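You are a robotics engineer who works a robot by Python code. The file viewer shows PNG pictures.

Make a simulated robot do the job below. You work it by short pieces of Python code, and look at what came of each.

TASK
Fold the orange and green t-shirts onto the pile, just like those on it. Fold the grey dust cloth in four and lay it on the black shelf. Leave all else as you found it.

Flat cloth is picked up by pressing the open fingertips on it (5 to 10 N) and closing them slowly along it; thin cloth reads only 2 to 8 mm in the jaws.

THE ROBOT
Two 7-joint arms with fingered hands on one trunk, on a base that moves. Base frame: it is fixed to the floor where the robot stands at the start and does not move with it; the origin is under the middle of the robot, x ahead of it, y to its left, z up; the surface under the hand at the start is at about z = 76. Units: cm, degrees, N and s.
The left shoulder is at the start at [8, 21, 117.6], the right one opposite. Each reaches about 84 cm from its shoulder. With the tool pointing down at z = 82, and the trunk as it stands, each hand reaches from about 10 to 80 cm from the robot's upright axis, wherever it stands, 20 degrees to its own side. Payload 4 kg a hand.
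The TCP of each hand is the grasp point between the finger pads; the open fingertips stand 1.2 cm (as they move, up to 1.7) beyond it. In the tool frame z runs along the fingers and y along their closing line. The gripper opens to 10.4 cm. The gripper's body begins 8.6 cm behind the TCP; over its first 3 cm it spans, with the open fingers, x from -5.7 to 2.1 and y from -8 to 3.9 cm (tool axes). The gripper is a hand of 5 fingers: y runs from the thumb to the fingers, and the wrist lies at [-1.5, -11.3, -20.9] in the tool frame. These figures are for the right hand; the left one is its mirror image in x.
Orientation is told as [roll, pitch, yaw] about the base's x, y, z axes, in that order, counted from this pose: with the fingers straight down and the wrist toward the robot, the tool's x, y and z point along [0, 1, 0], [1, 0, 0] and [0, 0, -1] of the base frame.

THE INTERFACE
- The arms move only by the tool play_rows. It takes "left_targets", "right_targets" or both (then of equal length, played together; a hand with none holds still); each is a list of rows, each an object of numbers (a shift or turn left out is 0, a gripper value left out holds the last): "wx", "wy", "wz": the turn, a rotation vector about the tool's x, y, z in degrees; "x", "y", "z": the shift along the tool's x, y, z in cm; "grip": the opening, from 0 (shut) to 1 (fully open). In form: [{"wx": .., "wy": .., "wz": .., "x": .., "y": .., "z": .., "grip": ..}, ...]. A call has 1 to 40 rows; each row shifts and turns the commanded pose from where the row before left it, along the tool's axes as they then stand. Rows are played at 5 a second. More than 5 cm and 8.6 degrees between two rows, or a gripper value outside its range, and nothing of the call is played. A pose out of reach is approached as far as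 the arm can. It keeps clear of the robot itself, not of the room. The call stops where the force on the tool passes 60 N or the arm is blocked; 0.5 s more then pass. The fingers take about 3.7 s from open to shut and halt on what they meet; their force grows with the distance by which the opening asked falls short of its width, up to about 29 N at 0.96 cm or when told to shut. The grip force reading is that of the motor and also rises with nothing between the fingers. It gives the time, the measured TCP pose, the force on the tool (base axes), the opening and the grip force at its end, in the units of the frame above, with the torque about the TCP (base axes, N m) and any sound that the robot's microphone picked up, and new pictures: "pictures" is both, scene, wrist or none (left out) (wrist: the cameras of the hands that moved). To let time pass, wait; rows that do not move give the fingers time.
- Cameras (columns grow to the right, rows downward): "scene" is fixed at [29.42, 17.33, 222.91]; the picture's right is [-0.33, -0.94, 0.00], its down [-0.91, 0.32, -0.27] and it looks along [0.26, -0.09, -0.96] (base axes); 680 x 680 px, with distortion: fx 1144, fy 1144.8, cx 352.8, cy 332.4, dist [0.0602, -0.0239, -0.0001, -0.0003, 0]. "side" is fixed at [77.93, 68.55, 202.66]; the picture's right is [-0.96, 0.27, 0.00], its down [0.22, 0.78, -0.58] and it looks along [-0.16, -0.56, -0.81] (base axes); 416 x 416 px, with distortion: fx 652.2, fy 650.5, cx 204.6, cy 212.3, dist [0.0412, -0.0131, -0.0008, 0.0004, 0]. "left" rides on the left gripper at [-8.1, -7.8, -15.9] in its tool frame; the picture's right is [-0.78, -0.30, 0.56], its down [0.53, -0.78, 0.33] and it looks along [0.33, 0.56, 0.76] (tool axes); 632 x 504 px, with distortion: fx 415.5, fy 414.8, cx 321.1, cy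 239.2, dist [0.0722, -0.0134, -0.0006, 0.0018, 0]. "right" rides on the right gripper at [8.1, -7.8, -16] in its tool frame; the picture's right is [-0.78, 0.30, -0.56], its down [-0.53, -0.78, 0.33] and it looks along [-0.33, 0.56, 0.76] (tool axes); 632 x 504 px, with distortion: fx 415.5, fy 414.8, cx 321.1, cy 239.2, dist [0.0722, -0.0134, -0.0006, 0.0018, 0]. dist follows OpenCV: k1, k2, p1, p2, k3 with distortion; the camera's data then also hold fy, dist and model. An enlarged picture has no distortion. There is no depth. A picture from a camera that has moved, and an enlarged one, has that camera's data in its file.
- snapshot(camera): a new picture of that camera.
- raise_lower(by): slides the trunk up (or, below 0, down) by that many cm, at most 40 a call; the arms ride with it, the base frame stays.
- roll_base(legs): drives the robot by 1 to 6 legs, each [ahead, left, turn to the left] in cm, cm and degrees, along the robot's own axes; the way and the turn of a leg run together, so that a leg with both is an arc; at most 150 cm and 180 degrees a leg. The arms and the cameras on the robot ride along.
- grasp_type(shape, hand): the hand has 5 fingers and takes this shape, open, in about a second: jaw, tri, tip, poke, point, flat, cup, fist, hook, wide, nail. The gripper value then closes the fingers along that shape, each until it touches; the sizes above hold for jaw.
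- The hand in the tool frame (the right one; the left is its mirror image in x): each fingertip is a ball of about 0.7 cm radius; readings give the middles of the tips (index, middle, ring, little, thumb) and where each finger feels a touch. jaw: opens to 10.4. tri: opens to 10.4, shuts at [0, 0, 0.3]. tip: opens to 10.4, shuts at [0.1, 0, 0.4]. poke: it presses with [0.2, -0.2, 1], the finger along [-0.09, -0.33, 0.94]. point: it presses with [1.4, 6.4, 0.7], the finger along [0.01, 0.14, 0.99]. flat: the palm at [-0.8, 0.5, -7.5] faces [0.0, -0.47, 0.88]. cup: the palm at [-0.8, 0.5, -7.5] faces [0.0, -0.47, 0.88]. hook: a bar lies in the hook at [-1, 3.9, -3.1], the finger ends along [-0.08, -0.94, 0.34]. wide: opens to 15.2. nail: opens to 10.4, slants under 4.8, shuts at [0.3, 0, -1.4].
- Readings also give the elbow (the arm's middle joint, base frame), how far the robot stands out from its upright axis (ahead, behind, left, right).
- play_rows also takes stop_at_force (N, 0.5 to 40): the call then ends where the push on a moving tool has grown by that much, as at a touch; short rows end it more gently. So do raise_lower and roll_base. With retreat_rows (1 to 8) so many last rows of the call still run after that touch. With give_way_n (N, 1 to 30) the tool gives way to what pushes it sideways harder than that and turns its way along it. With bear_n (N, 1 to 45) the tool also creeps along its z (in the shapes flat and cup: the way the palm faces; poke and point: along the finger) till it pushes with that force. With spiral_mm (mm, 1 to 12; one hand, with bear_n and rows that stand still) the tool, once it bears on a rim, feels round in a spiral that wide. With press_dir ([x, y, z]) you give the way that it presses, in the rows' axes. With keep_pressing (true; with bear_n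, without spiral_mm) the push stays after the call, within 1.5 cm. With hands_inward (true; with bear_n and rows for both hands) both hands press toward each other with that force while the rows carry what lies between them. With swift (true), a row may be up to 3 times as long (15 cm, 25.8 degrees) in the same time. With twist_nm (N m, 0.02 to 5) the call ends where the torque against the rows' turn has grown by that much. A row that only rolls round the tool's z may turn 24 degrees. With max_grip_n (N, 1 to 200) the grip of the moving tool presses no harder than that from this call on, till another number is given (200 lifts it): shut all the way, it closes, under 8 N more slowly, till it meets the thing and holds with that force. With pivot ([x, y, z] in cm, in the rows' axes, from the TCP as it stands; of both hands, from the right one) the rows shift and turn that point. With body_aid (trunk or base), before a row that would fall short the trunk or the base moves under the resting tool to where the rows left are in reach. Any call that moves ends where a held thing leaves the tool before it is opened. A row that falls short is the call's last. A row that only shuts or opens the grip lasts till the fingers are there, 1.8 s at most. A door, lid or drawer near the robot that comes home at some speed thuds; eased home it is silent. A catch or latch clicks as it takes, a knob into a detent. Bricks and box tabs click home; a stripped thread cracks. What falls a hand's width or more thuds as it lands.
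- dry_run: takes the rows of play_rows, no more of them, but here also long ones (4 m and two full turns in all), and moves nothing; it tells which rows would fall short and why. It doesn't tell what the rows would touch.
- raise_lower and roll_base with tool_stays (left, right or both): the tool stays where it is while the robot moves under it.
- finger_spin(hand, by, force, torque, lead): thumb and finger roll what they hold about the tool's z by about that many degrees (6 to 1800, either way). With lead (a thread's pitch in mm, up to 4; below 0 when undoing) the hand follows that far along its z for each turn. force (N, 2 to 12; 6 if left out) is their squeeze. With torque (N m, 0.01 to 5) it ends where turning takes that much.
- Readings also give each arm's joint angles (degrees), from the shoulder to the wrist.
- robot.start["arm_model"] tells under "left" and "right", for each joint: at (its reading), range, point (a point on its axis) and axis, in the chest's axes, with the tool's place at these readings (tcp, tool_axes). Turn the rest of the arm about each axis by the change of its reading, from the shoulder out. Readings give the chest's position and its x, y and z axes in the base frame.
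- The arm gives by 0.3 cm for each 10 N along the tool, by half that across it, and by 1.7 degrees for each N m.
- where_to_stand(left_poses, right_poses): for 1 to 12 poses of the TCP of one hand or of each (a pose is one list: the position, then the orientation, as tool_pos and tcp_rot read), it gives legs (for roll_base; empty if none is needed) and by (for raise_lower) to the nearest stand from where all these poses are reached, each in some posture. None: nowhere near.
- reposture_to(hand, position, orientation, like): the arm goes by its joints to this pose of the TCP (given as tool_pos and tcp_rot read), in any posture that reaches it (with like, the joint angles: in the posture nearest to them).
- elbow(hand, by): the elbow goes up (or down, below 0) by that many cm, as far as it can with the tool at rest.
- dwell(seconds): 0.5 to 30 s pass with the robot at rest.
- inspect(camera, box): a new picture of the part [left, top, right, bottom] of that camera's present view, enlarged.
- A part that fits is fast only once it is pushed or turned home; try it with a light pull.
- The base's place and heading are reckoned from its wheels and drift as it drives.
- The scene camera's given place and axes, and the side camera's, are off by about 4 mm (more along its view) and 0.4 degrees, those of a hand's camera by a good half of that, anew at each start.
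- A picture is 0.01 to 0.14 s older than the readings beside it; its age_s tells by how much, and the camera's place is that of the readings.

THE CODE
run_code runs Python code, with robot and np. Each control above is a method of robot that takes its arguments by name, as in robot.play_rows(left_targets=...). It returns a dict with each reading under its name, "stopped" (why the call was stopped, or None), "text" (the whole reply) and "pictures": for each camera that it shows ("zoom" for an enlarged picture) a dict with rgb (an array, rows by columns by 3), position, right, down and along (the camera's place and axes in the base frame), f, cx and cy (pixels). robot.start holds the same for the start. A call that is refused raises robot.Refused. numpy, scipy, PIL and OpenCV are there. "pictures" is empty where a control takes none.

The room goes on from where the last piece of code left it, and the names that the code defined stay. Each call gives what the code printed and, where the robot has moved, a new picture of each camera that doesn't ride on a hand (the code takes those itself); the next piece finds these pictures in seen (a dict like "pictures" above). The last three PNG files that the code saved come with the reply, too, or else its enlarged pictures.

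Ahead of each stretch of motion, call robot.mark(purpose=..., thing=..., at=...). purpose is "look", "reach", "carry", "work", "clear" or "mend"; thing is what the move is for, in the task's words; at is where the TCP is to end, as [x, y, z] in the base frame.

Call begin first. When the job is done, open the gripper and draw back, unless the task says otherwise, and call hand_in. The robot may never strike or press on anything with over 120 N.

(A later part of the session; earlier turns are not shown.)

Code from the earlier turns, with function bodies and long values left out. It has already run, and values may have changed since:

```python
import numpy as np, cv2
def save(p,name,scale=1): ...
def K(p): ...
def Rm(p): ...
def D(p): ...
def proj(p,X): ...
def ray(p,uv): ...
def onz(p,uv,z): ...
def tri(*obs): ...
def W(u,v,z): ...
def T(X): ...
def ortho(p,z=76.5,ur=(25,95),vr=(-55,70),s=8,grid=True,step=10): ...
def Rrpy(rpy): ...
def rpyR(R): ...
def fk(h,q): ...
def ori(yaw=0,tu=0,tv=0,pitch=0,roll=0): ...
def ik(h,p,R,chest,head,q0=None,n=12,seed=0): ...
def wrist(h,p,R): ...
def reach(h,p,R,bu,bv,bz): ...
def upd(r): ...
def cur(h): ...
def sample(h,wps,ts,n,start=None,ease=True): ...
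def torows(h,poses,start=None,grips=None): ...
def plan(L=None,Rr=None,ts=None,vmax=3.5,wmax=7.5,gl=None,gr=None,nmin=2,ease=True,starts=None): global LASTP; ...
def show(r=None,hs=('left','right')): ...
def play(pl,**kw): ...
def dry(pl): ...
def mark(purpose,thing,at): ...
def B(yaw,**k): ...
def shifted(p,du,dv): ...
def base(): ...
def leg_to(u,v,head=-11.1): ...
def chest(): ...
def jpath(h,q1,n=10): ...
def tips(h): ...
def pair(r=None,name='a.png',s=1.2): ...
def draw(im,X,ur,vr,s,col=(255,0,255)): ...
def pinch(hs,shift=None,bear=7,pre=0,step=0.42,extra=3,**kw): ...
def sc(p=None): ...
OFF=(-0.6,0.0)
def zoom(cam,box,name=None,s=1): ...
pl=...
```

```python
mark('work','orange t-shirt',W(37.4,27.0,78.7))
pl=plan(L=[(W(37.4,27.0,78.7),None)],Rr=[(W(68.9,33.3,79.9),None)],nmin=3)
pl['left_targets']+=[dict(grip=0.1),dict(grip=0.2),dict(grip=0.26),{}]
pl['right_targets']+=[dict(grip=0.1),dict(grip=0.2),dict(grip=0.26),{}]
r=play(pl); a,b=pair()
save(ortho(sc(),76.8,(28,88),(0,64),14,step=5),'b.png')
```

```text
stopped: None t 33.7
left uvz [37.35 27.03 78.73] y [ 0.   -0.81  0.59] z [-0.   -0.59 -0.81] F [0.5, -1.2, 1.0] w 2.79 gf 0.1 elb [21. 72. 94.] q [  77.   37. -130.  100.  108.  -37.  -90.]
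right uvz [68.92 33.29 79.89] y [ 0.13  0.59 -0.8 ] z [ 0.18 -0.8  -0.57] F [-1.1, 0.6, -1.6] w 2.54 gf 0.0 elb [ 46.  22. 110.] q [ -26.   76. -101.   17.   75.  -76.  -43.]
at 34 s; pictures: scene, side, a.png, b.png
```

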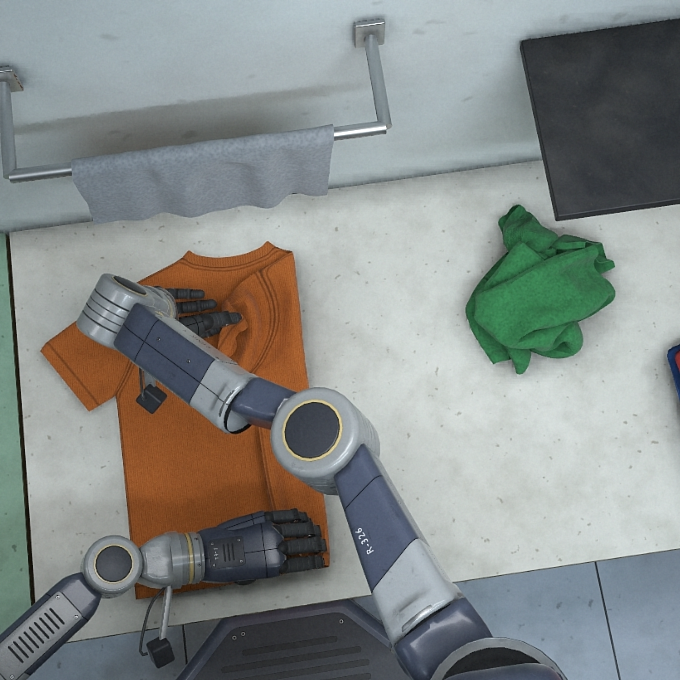

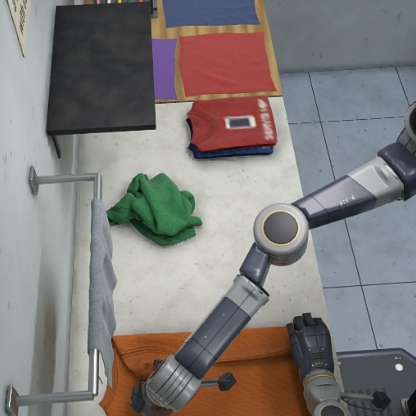

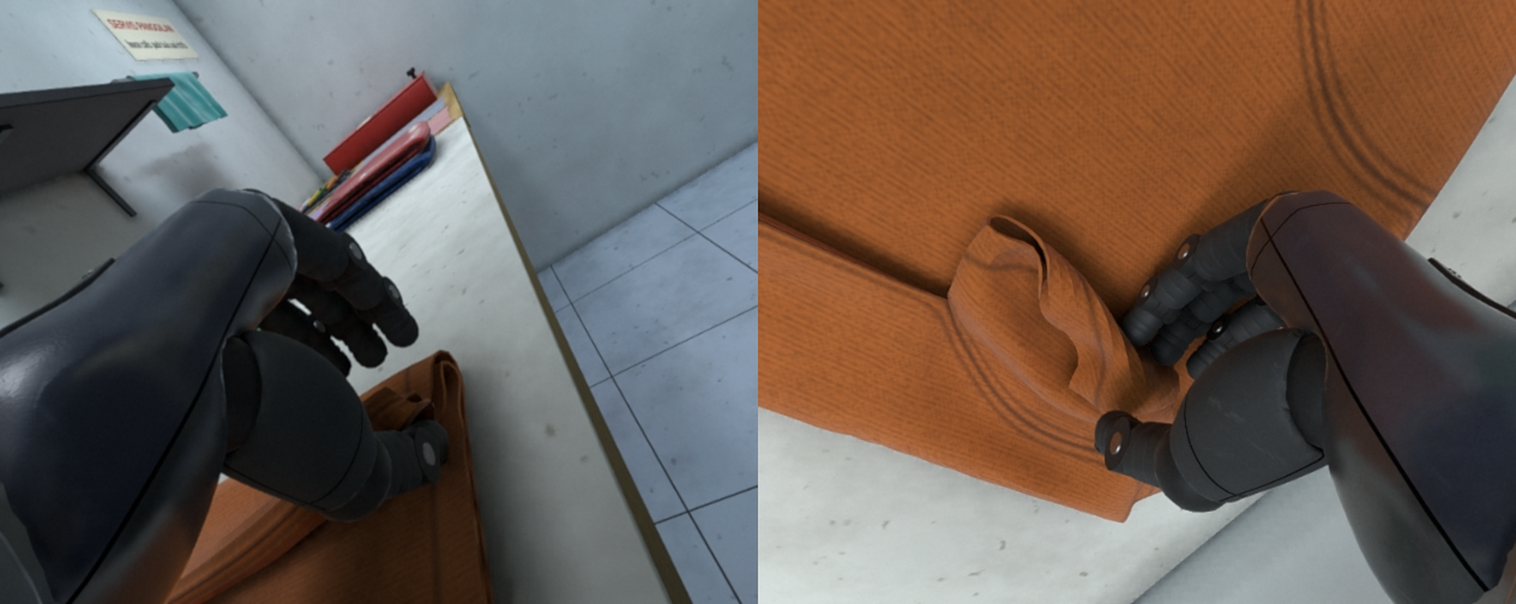

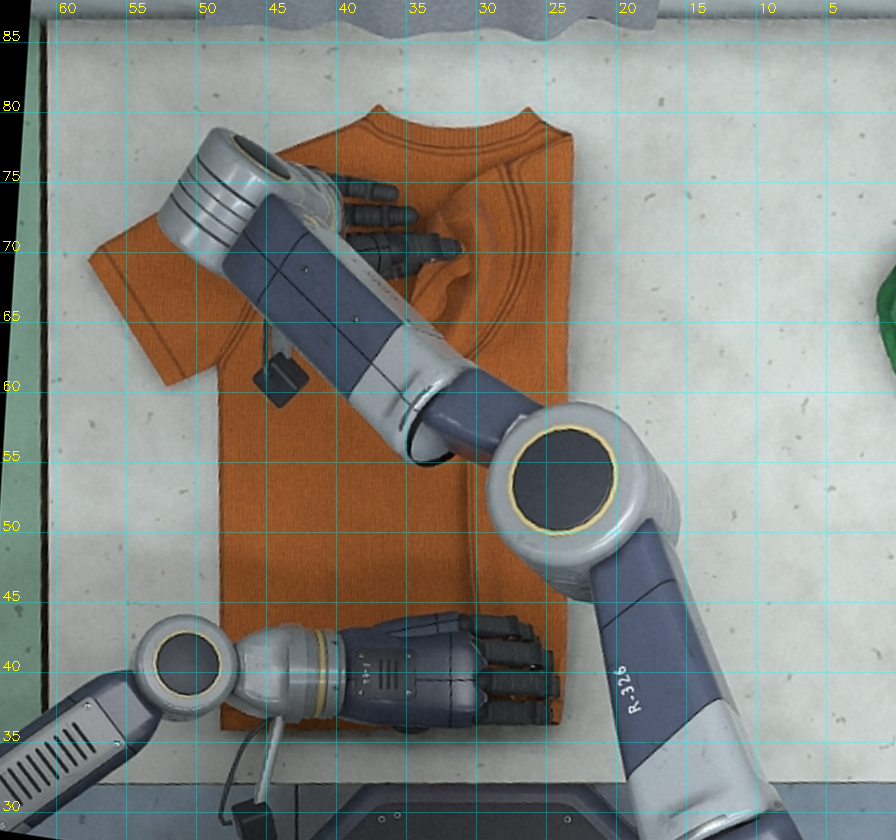

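```python
pl=plan(L=[(W(37.4,31,78.8),ori(-90,tv=18)),(W(37.6,36,78.7),ori(-90,tv=0)),(W(39,44,82),ori(-90,tv=0))],Rr=[(W(68.7,37.5,79.4),ori(88,tu=-10,tv=30)),(W(68.3,42,78.9),ori(88,tu=-8,tv=4)),(W(66,46,82),ori(88,tu=-8,tv=0))],vmax=2.5)
dry(pl)
mark('clear','orange t-shirt',W(66,46,82))
r=play(pl); a,b=pair()
save(ortho(sc(),76.8,(28,88),(0,64),14,step=5),'b.png')
```

```text
13 rows: every row is in reach
left fingertips at the last pose, as now bent (base frame): [[45.8, 33.6, 81.5], [47.5, 33.3, 81.5], [49.0, 33.0, 82.0], [50.5, 32.5, 83.2], [47.4, 37.9, 81.6]]
right fingertips at the last pose, as now bent (base frame): [[73.5, 34.5, 81.5], [75.2, 34.1, 81.8], [76.7, 33.8, 82.4], [78.1, 33.7, 83.8], [73.1, 30.3, 81.7]]
stopped: None t 36.8
left uvz [39.05 43.98 81.97] y [-0. -1.  0.] z [ 0.01 -0.   -1.  ] F [-1.3, 0.7, -1.7] w 2.63 gf 0.0 elb [ 26.  81. 110.] q [  70.   73. -119.  120.   86.  -45.  -45.]
right uvz [65.96 45.89 82.03] y [0.03 1.   0.  ] z [ 0.13 -0.   -0.99] F [-0.1, -0.8, 0.3] w 2.54 gf 0.0 elb [ 46.  10. 106.] q [ -2.  69. -81.  48.  90. -50. -50.]
at 37 s; pictures: scene, side, a.png, b.png
```

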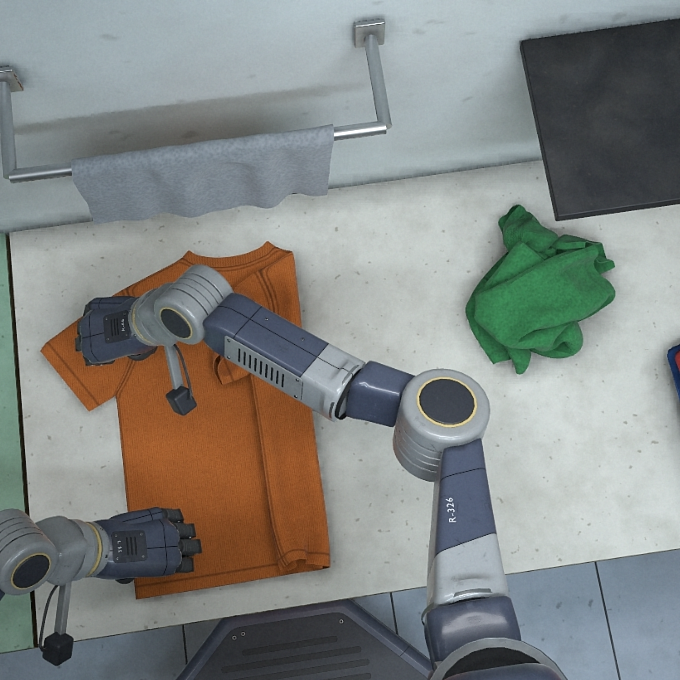

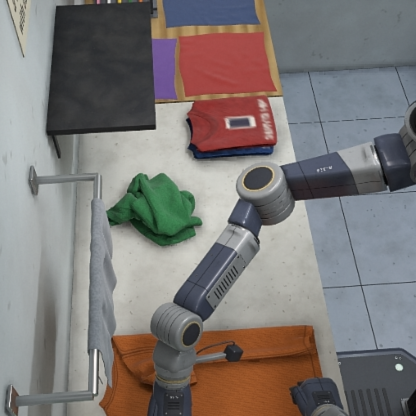

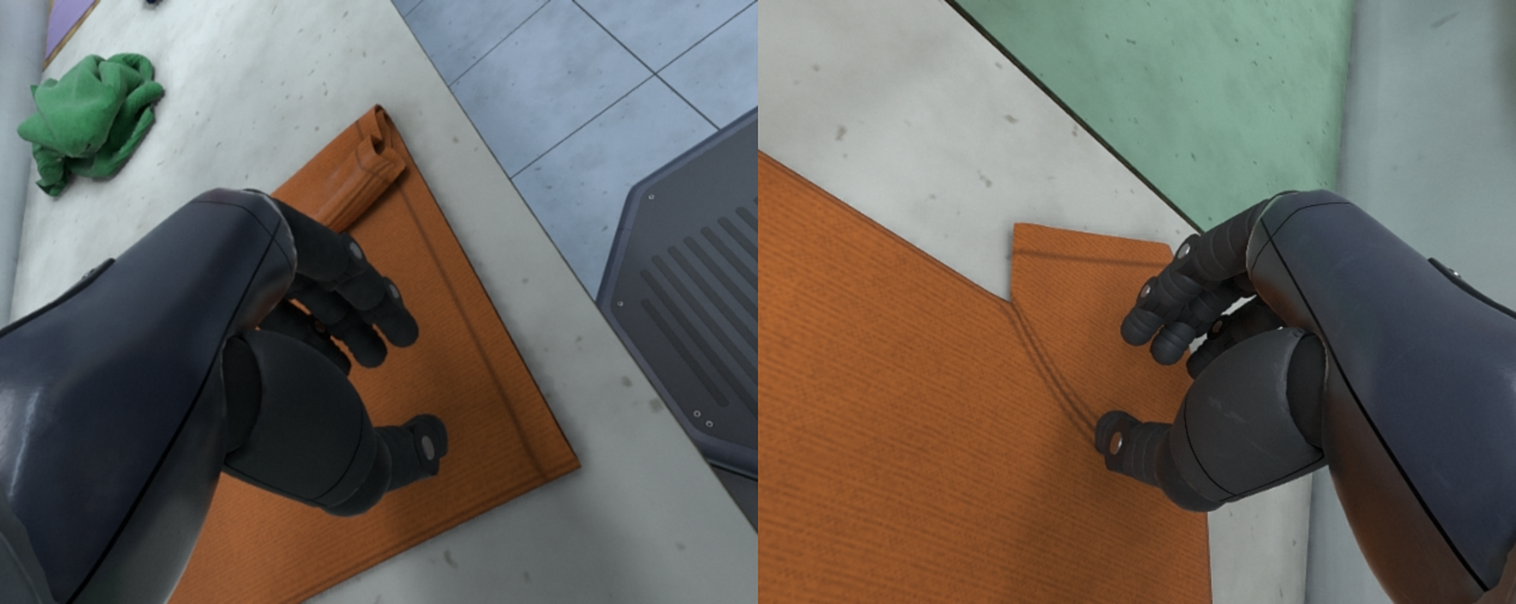

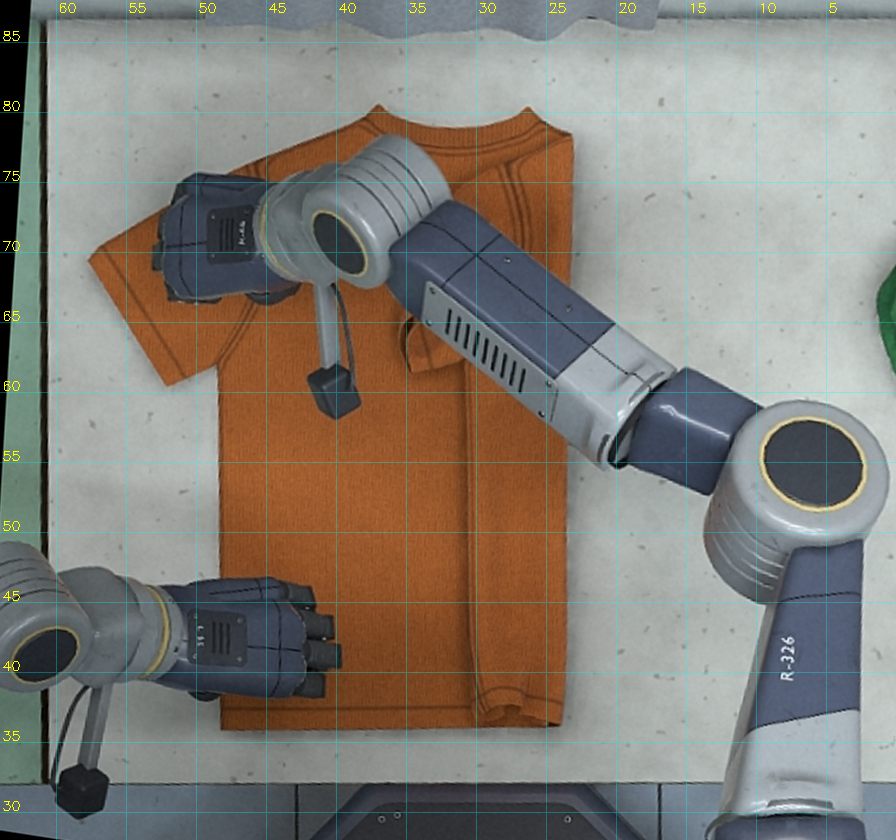

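```python
zoom('scene',[240,500,350,600],'a.png'); zoom('left',[250,70,370,190],'b.png',1.3); zoom('side',[95,320,215,416],'c.png',2);
```

```text
at 37 s; pictures: a.png, b.png, c.png
```

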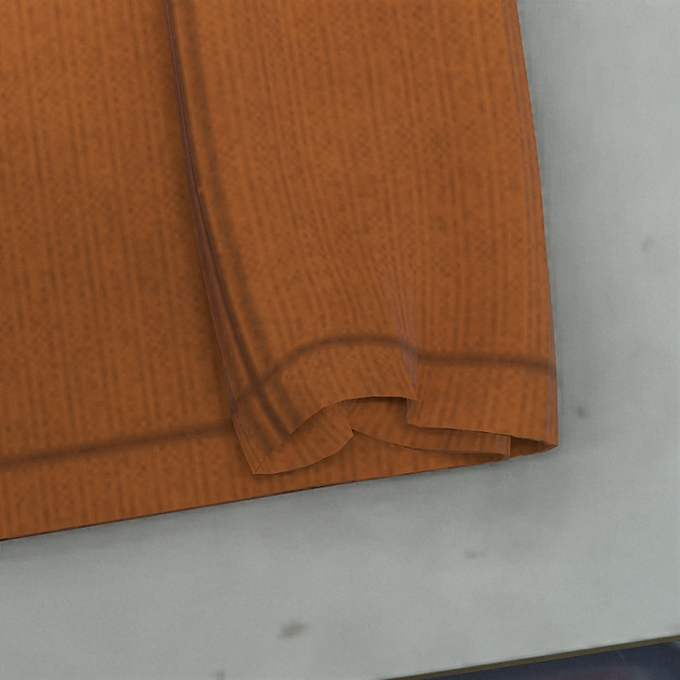

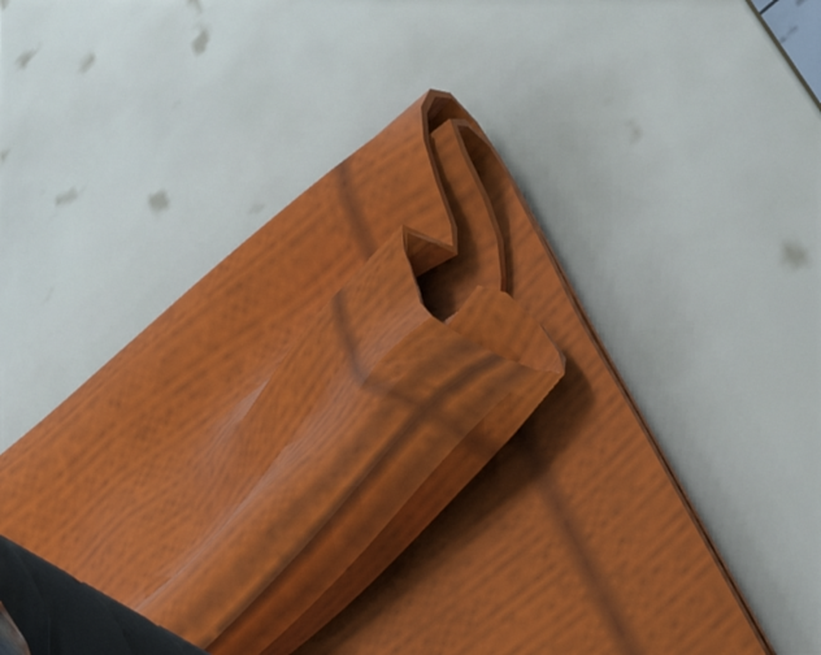

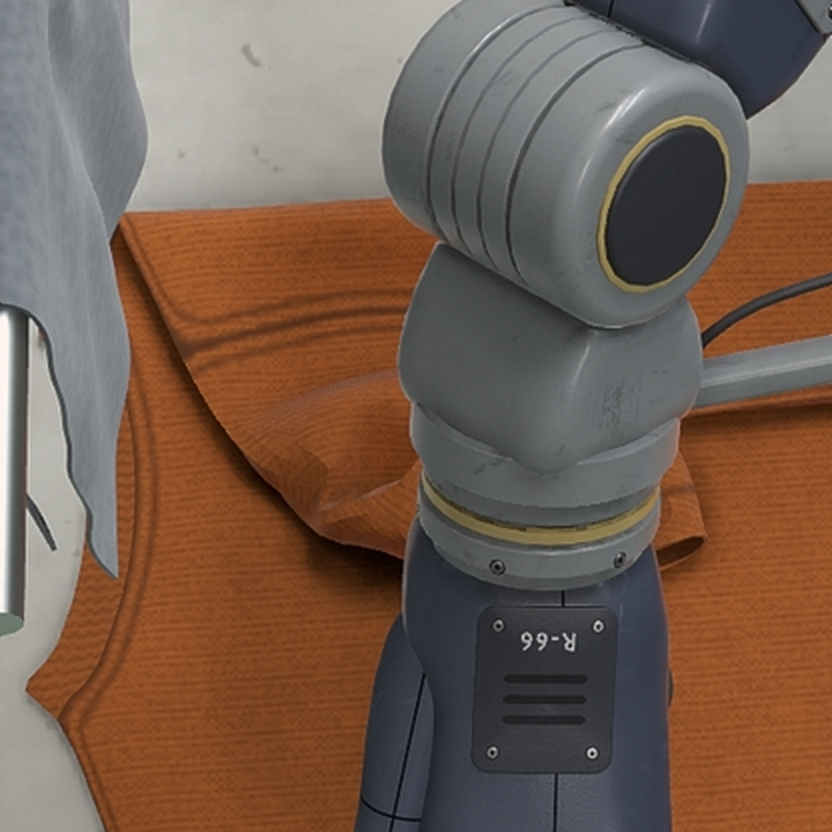

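```python
pl=plan(L=[(W(44,54,84),ori(-90)),(W(55,59,84),ori(-89,tu=-2))],Rr=[(W(60,43,84),ori(89,tu=-4)),(W(52,41,84),ori(90))],vmax=3.5,gl=0.33,gr=0.27)
dry(pl)
mark('reach','orange t-shirt',W(55,59,84))
r=play(pl)
zoom('scene',[150,230,330,410],'a.png',1.3); zoom('side',[95,320,215,416],'c.png',2);
```

```text
8 rows: every row is in reach
left fingertips at the last pose, as now bent (base frame): [[64.4, 45.3, 83.6], [66.1, 45.0, 83.6], [67.6, 44.7, 84.1], [69.0, 44.3, 85.3], [65.7, 49.4, 83.7]]
right fingertips at the last pose, as now bent (base frame): [[58.7, 32.4, 83.5], [60.4, 32.1, 83.5], [62.0, 31.8, 83.9], [63.6, 31.7, 85.1], [58.5, 28.2, 83.6]]
stopped: None t 38.9
left uvz [55.01 58.93 83.98] y [ 0.02 -1.    0.01] z [ 0.03 -0.   -1.  ] F [-0.9, 0.3, -0.8] w 3.29 gf 0.0 elb [ 28.  81. 111.] q [  67.   77. -101.   82.  116.  -68.  -84.]
right uvz [51.93 41.09 83.96] y [0. 1. 0.] z [ 0.01  0.   -1.  ] F [-0.2, 0.4, -0.9] w 2.7 gf 0.0 elb [ 44.   1. 106.] q [ 18.  66. -91.  86.  82. -53. -26.]
at 39 s; pictures: scene, side, a.png, c.png
```

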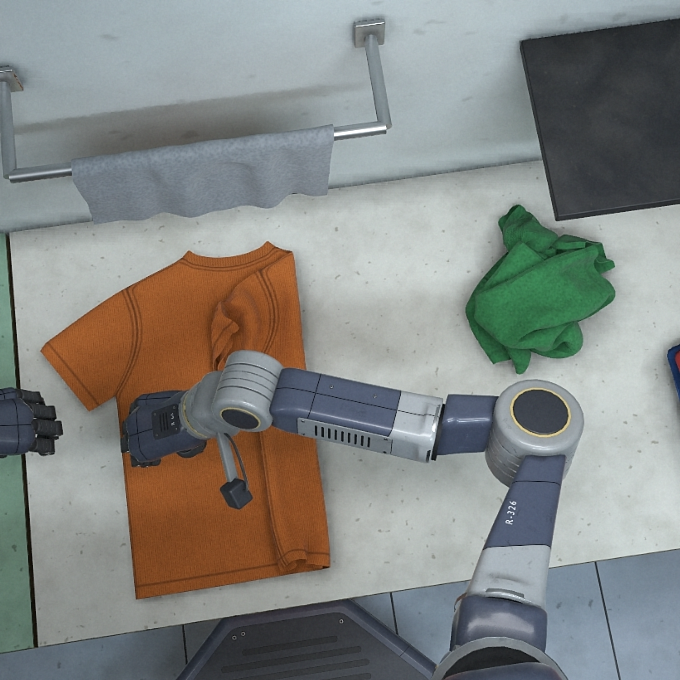

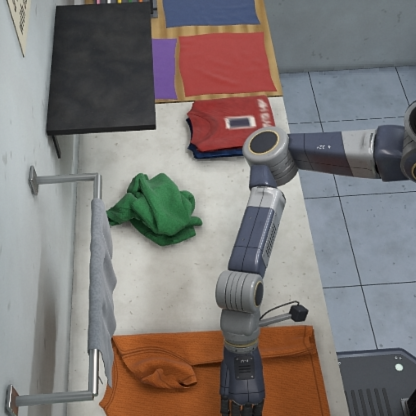

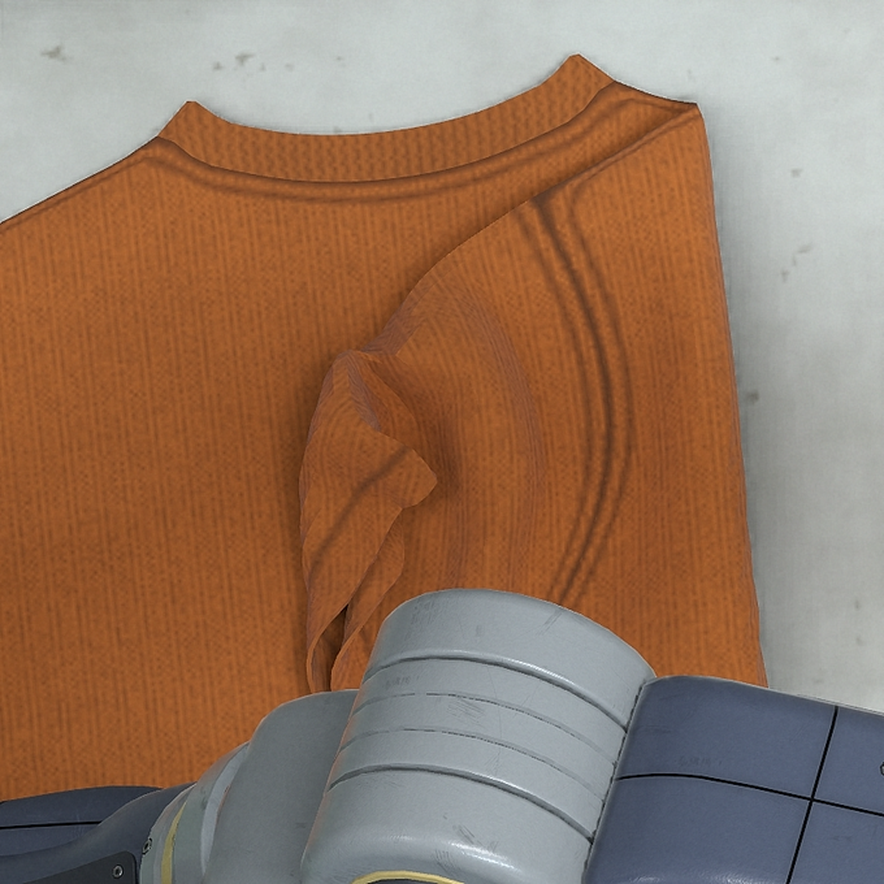

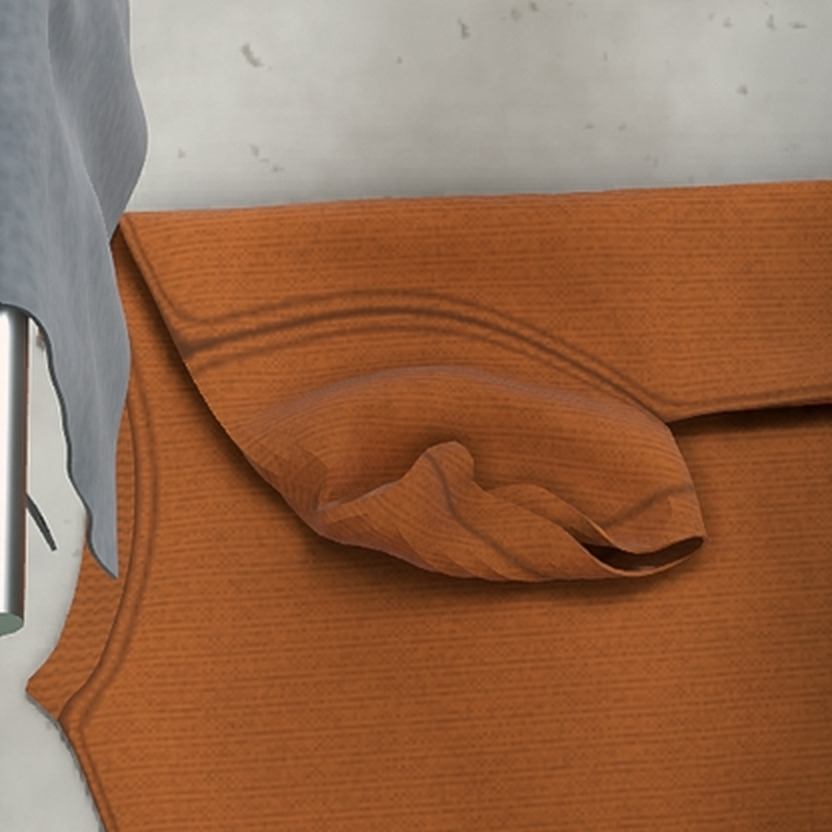

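```python
OFFD=(0.0,0.6)
def zs_(box,name=None,s=1): return shifted(zoom('scene',box,name,s),*OFF)
def zd_(box,name=None,s=1): return shifted(zoom('side',box,name,s),*OFFD)
a=zs_([150,230,330,410]); b=zd_([95,320,215,416])
for nm,p,q in [('tip',(437,482),(457,442)),('knee',(345,352),(318,515)),('seam top',(535,205),(188,357)),('fold top',(697,104),(123,213)),('stitch',(407,447),(432,450)),('collar',(190,101),(27,688))]:
    X,e=tri((a,np.array(p)/1.3),(b,np.array(q)/2)); print(nm,T(X),e)
```

```text
tip [68.2  31.46 78.13] [0.08, 0.08]
knee [72.18 33.44 78.29] [0.02, 0.02]
seam top [75.97 27.9  77.23] [0.0, 0.0]
fold top [77.99 23.19 77.51] [0.14, 0.14]
stitch [68.91 32.08 79.25] [0.11, 0.11]
collar [80.72 37.03 76.09] [0.06, 0.06]
at 39 s; pictures: 083_zoom.png, 084_zoom.png
```

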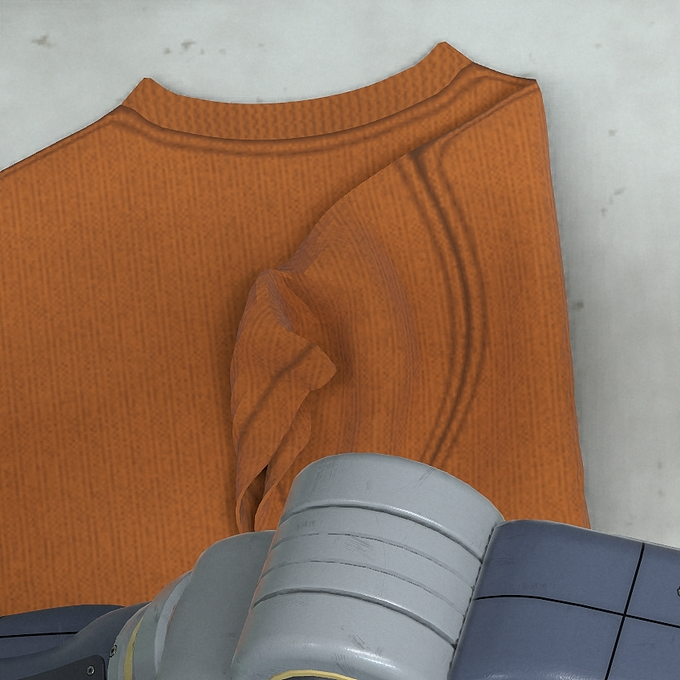

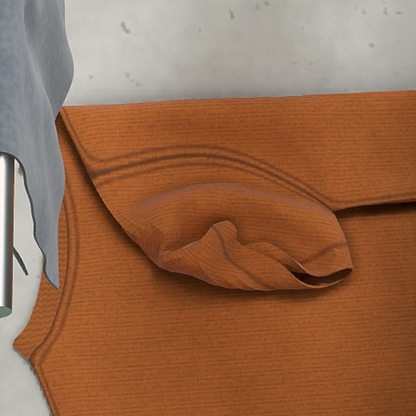

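```python
pl=plan(Rr=[(W(62,29,83),ori(90,tu=-3,tv=6)),(W(67.8,26.3,80.5),ori(90,tu=-3,tv=10)),(W(68,27.8,78.8),ori(90,tu=-3,tv=10))],vmax=3)
dry(pl)
mark('mend','orange t-shirt',W(69.3,39.5,79.8))
r=play(pl)
pl=plan(Rr=[(W(68.3,31,78.8),ori(90,tu=-3,tv=10)),(W(68.8,35,79.0),ori(90,tu=-3,tv=8)),(W(69.3,40,79.7),ori(90,tu=-3,tv=4)),(W(65,43,83),ori(90,tu=-3)),(W(48,44.5,83),ori(90))],ts=[0.17,0.36,0.55,0.7,1],vmax=4.2)
r=play(pl)
zoom('scene',[150,230,330,410],'a.png',1.3); zoom('side',[95,320,215,416],'c.png',2);
```

```text
12 rows: every row is in reach
right fingertips at the last pose, as now bent (base frame): [[71.9, 16.2, 77.9], [73.6, 15.9, 78.0], [75.2, 15.7, 78.4], [76.8, 15.8, 79.7], [71.7, 11.9, 78.8]]
stopped: None t 41.7
right uvz [68.06 27.76 78.78] y [ 0.    0.98 -0.18] z [ 0.05 -0.18 -0.98] F [-1.5, -0.4, -0.3] w 2.7 gf 0.0 elb [ 45.   2. 107.] q [ 16.  69. -86.  49.  94. -63. -64.]
stopped: None t 45.0
right uvz [47.96 44.51 83.02] y [0. 1. 0.] z [ 0.  0. -1.] F [-1.3, 0.7, -0.2] w 2.7 gf 0.1 elb [ 45.   3. 106.] q [ 13.  68. -96.  89.  76. -48. -15.]
at 45 s; pictures: scene, side, a.png, c.png
```

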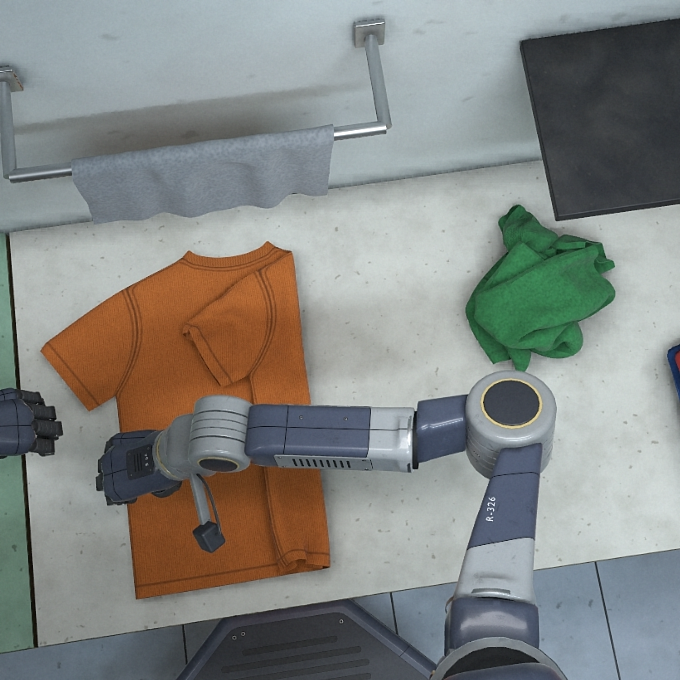

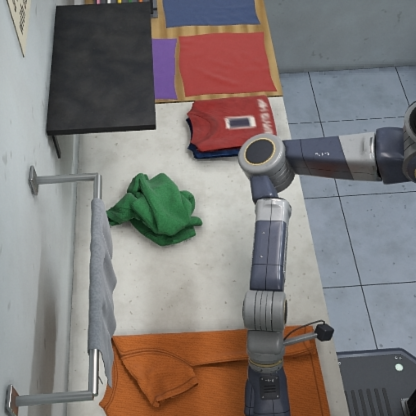

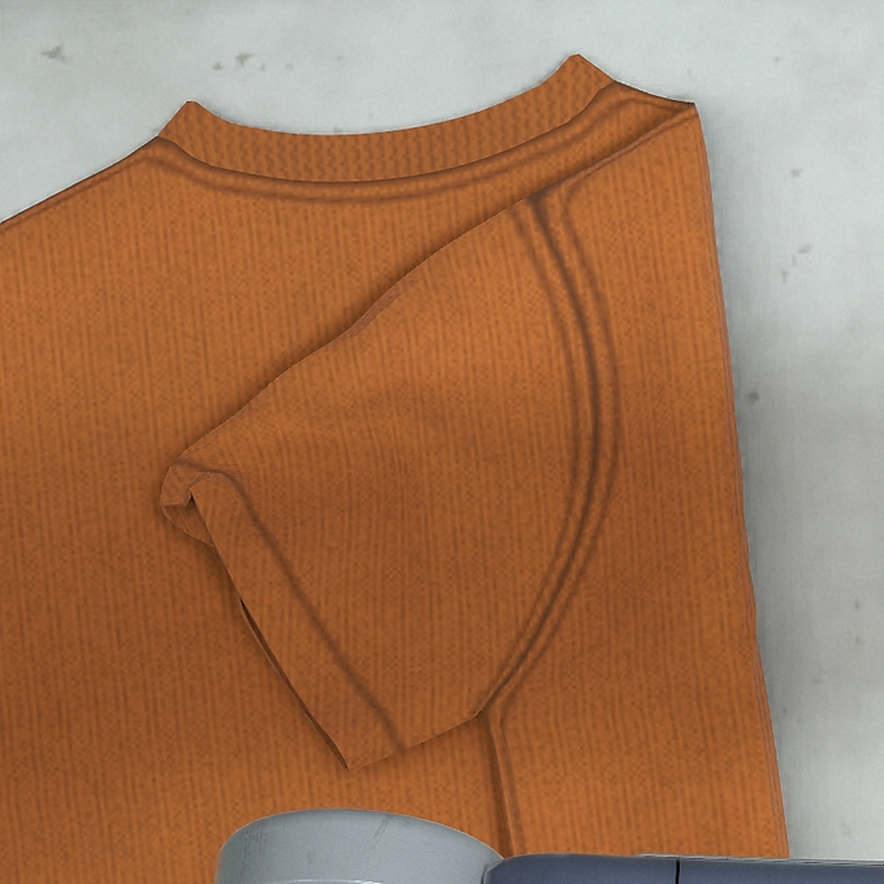

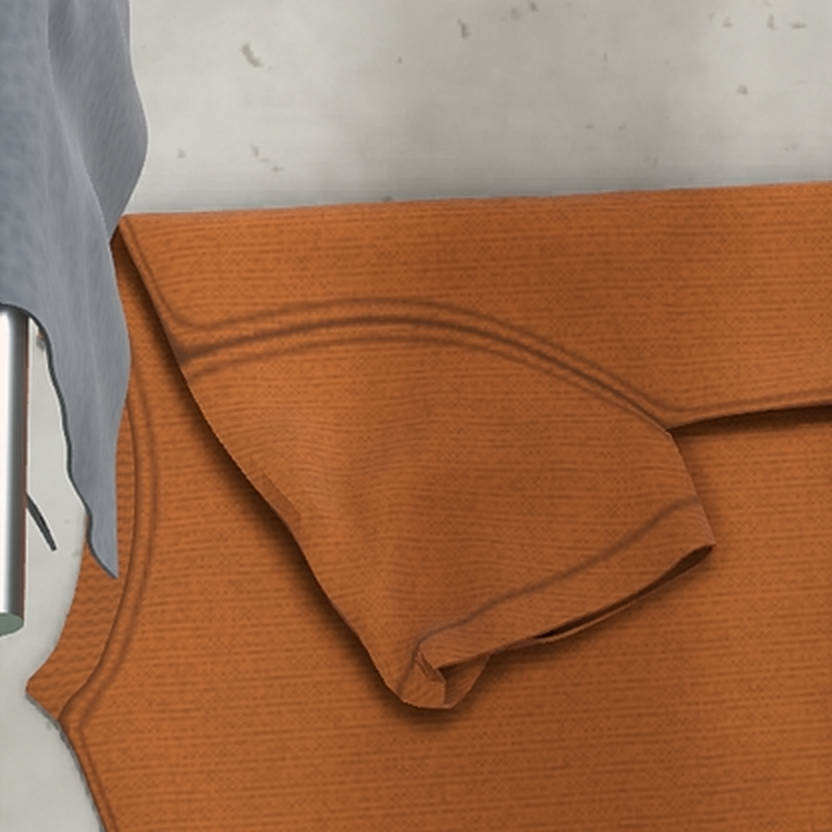

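```python
pl=plan(L=[(W(65,55,81.5),ori(-88,tu=-2)),(W(68.3,53.7,78.4),ori(-88,tu=-2))],Rr=[(W(39.5,45.4,81),ori(90)),(W(37.5,45.6,78.4),ori(90))],vmax=3)
dry(pl)
mark('reach','orange t-shirt',W(68.3,53.7,78.4))
r=play(pl)
def tipview(hs=('left','right'),z=76.3,name='b.png',half=8,s=32):
    ims=[]
    for h in hs:
        p=robot.snapshot(camera=h)['pictures'][h]; c=T(cur(h)[0]); ur=(round(c[0])-half,round(c[0])+half); vr=(round(c[1])-half,round(c[1])+half)
        ims.append(draw(ortho(p,z,ur,vr,s,step=2),tips(h),ur,vr,s))
    save(np.hstack(ims),name)
tipview()
```

```text
7 rows: every row is in reach
left fingertips at the last pose, as now bent (base frame): [[76.5, 37.3, 78.0], [78.1, 36.9, 78.1], [79.7, 36.7, 78.6], [81.1, 36.2, 79.8], [77.8, 42.0, 78.2]]
right fingertips at the last pose, as now bent (base frame): [[45.4, 39.6, 78.0], [47.1, 39.3, 78.0], [48.6, 39.1, 78.3], [50.3, 39.0, 79.6], [45.2, 35.3, 78.1]]
stopped: None t 46.9
left uvz [68.33 53.76 78.45] y [ 0.04 -1.   -0.  ] z [ 0.04  0.   -1.  ] F [-0.2, -0.6, -0.2] w 3.29 gf 0.1 elb [ 40.  71. 108.] q [ 36.  71. -94.  43. 118. -68. -93.]
right uvz [37.48 45.55 78.48] y [-0.  1. -0.] z [-0.01 -0.   -1.  ] F [-1.7, 0.1, -0.1] w 2.7 gf 0.1 elb [ 43.   5. 102.] q [  11.   58. -105.  100.   51.  -46.    8.]
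at 47 s; pictures: scene, side, b.png
```

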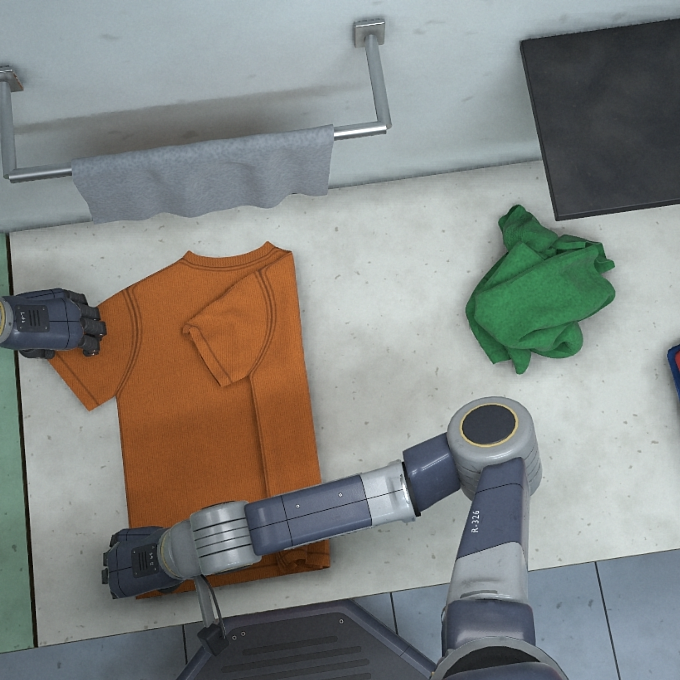

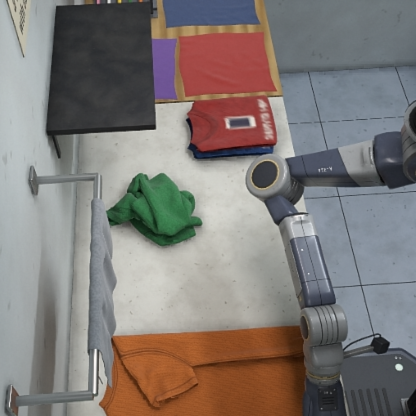

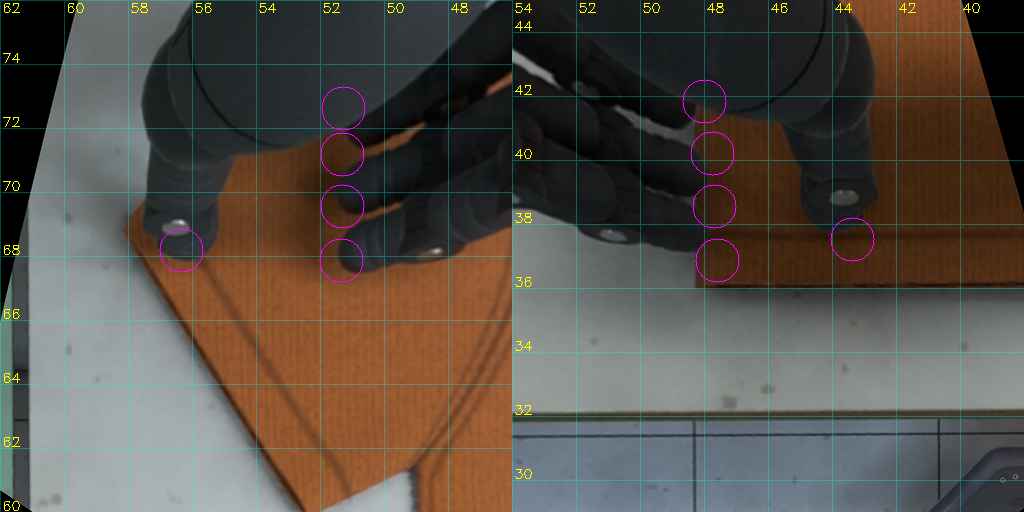

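```python
mark('work','orange t-shirt',W(68.3,52.3,77.3))
r=upd(robot.play_rows(left_targets=[dict(z=0.4,y=-0.1)]+[{}]*3,right_targets=[dict(z=0.4,x=-0.15)]+[{}]*3,bear_n=7,max_grip_n=12)); show(r)
r=pinch(['left','right'],{'left':1.5,'right':-1.3},max_grip_n=12)
def closeup(name='a.png',hs=('left','right')):
    ims=[zoom(h,[230,200,470,440] if h=='left' else [162,200,402,440])['rgb'] for h in hs]
    save(np.hstack(ims),name,1.2)
closeup()
```

```text
stopped: None t 48.2
left uvz [68.38 53.85 77.36] y [ 0.04 -1.   -0.01] z [ 0.04  0.01 -1.  ] F [-0.5, 0.3, 7.5] w 3.31 gf 0.0 elb [ 40.  71. 107.] q [ 34.  69. -93.  40. 117. -68. -94.]
right uvz [37.58 45.57 77.34] y [-0.  1. -0.] z [-0. -0. -1.] F [-1.6, -0.9, 7.0] w 2.83 gf 0.1 elb [ 43.   5. 102.] q [  11.   57. -106.   98.   51.  -44.    6.]
stopped: None t 50.7
left uvz [68.51 52.46 77.18] y [ 0.04 -1.   -0.  ] z [ 0.04  0.   -1.  ] F [-0.2, 3.2, 9.7] w 1.1 gf 12.1 elb [ 41.  70. 107.] q [ 33.  69. -93.  40. 117. -67. -93.]
right uvz [37.52 44.33 77.22] y [-0.    1.    0.01] z [-0.    0.01 -1.  ] F [0.7, 1.2, 7.0] w 1.1 gf 12.3 elb [ 43.   3. 102.] q [  14.   57. -108.  100.   51.  -44.    5.]
left [[-0.63, 0.77, 0.21], [1.12, 1.05, 0.29], [2.7, 0.82, 0.0], [4.32, 1.02, -1.2], [-0.14, -0.59, 0.15]] {}
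right [[0.59, 1.11, 0.29], [-1.12, 1.11, 0.33], [-2.67, 0.79, 0.02], [-4.2, 1.0, -1.13], [0.06, -0.44, 0.0]] {}
at 51 s; pictures: scene, side, a.png
```

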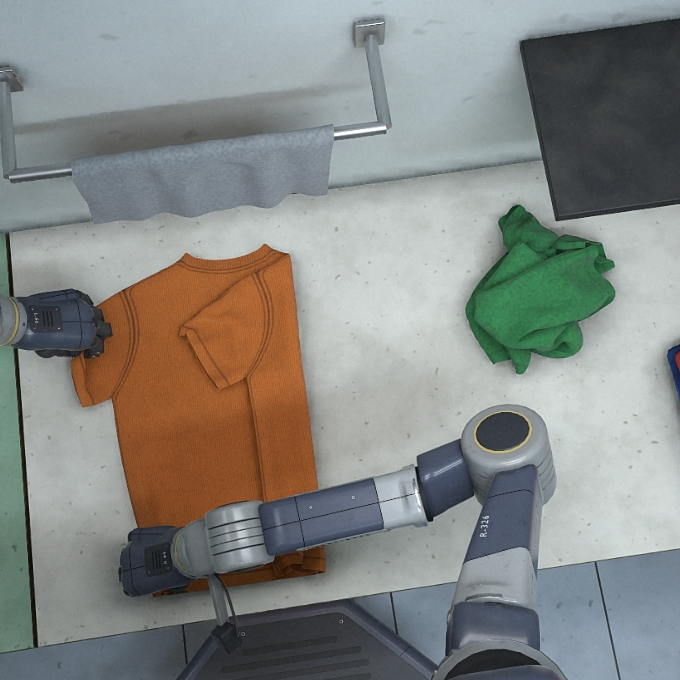

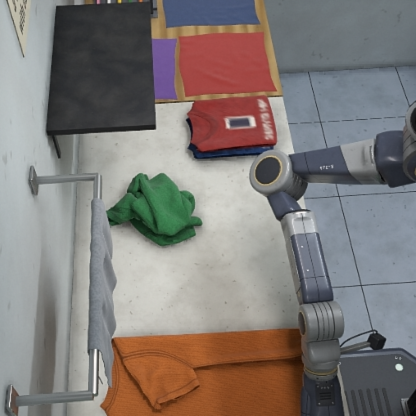

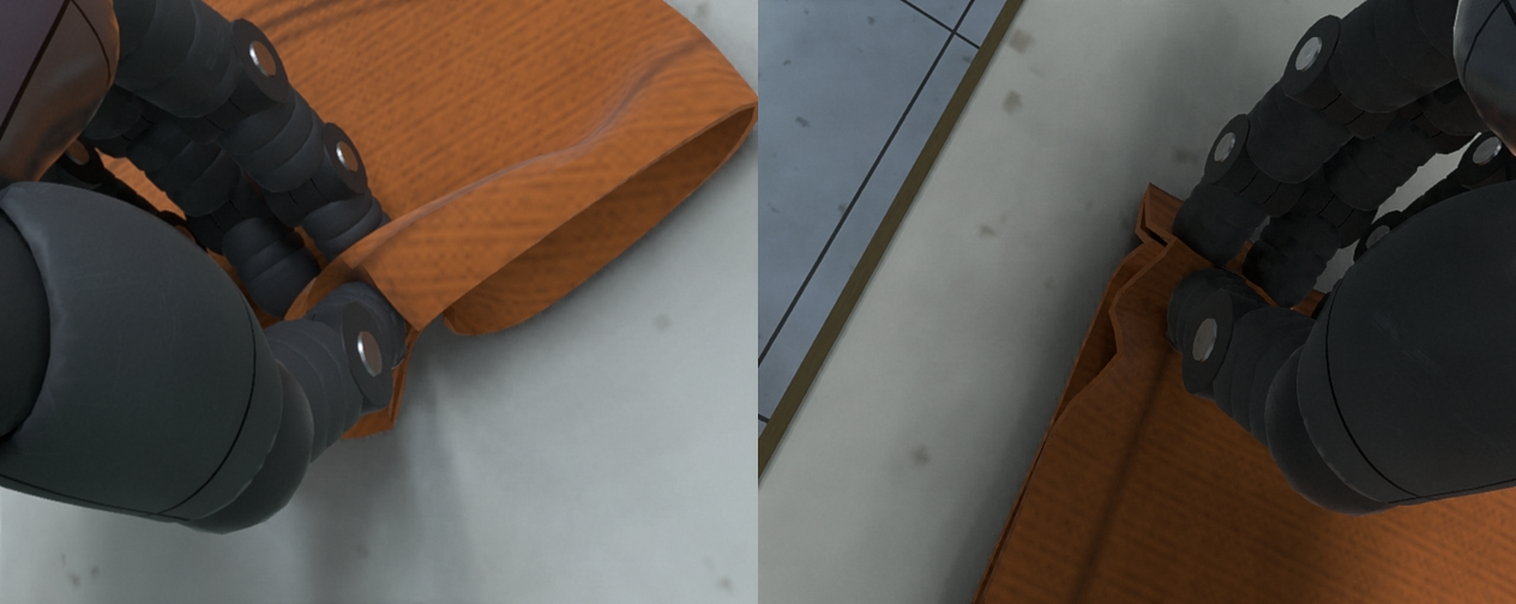

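```python
pl=plan(L=[(W(68.5,50,82.8),ori(-88,tu=-5,tv=-8)),(W(68.4,41.5,87),ori(-88,tu=-10,tv=-22)),(W(68.4,33.5,85),ori(-88,tu=-13,tv=-40)),(W(68.4,29,80.6),ori(-88,tu=-14,tv=-54))],
        Rr=[(W(37.4,43.9,79.7),ori(90,tv=-6)),(W(37.3,41.3,81.4),ori(90,tv=-18)),(W(37.2,38.6,80.7),ori(90,tv=-28)),(W(37.1,37.4,78.9),ori(90,tv=-36))],vmax=2.5)
dry(pl)
mark('work','orange t-shirt',W(68.4,29,80.6))
r=play(pl); a,b=pair()
save(ortho(sc(),76.8,(28,88),(0,64),14,step=5),'b.png')
```

```text
17 rows: every row is in reach
left fingertips at the last pose, as now bent (base frame): [[72.1, 15.0, 79.2], [73.7, 14.4, 79.5], [75.1, 14.0, 80.1], [76.1, 12.5, 81.0], [72.5, 15.7, 80.5]]
right fingertips at the last pose, as now bent (base frame): [[43.3, 30.6, 78.9], [45.0, 30.2, 78.9], [46.5, 29.5, 79.0], [47.8, 28.7, 80.1], [43.5, 29.1, 78.3]]
stopped: None t 55.3
left uvz [68.29 28.81 80.11] y [ 0.14 -0.59 -0.79] z [ 0.21  0.8  -0.56] F [-0.5, -1.2, -2.9] w 0.72 gf 12.0 elb [ 44.  40. 112.] q [ -31.   77. -114.   14.   87.  -74.  -42.]
right uvz [37.2  37.25 78.52] y [0.   0.81 0.58] z [-0.    0.58 -0.81] F [1.3, -0.5, 1.8] w 0.88 gf 12.2 elb [ 42.  -6. 110.] q [  34.   72. -147.  101.   60.   29.   -8.]
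at 55 s; pictures: scene, side, a.png, b.png
```

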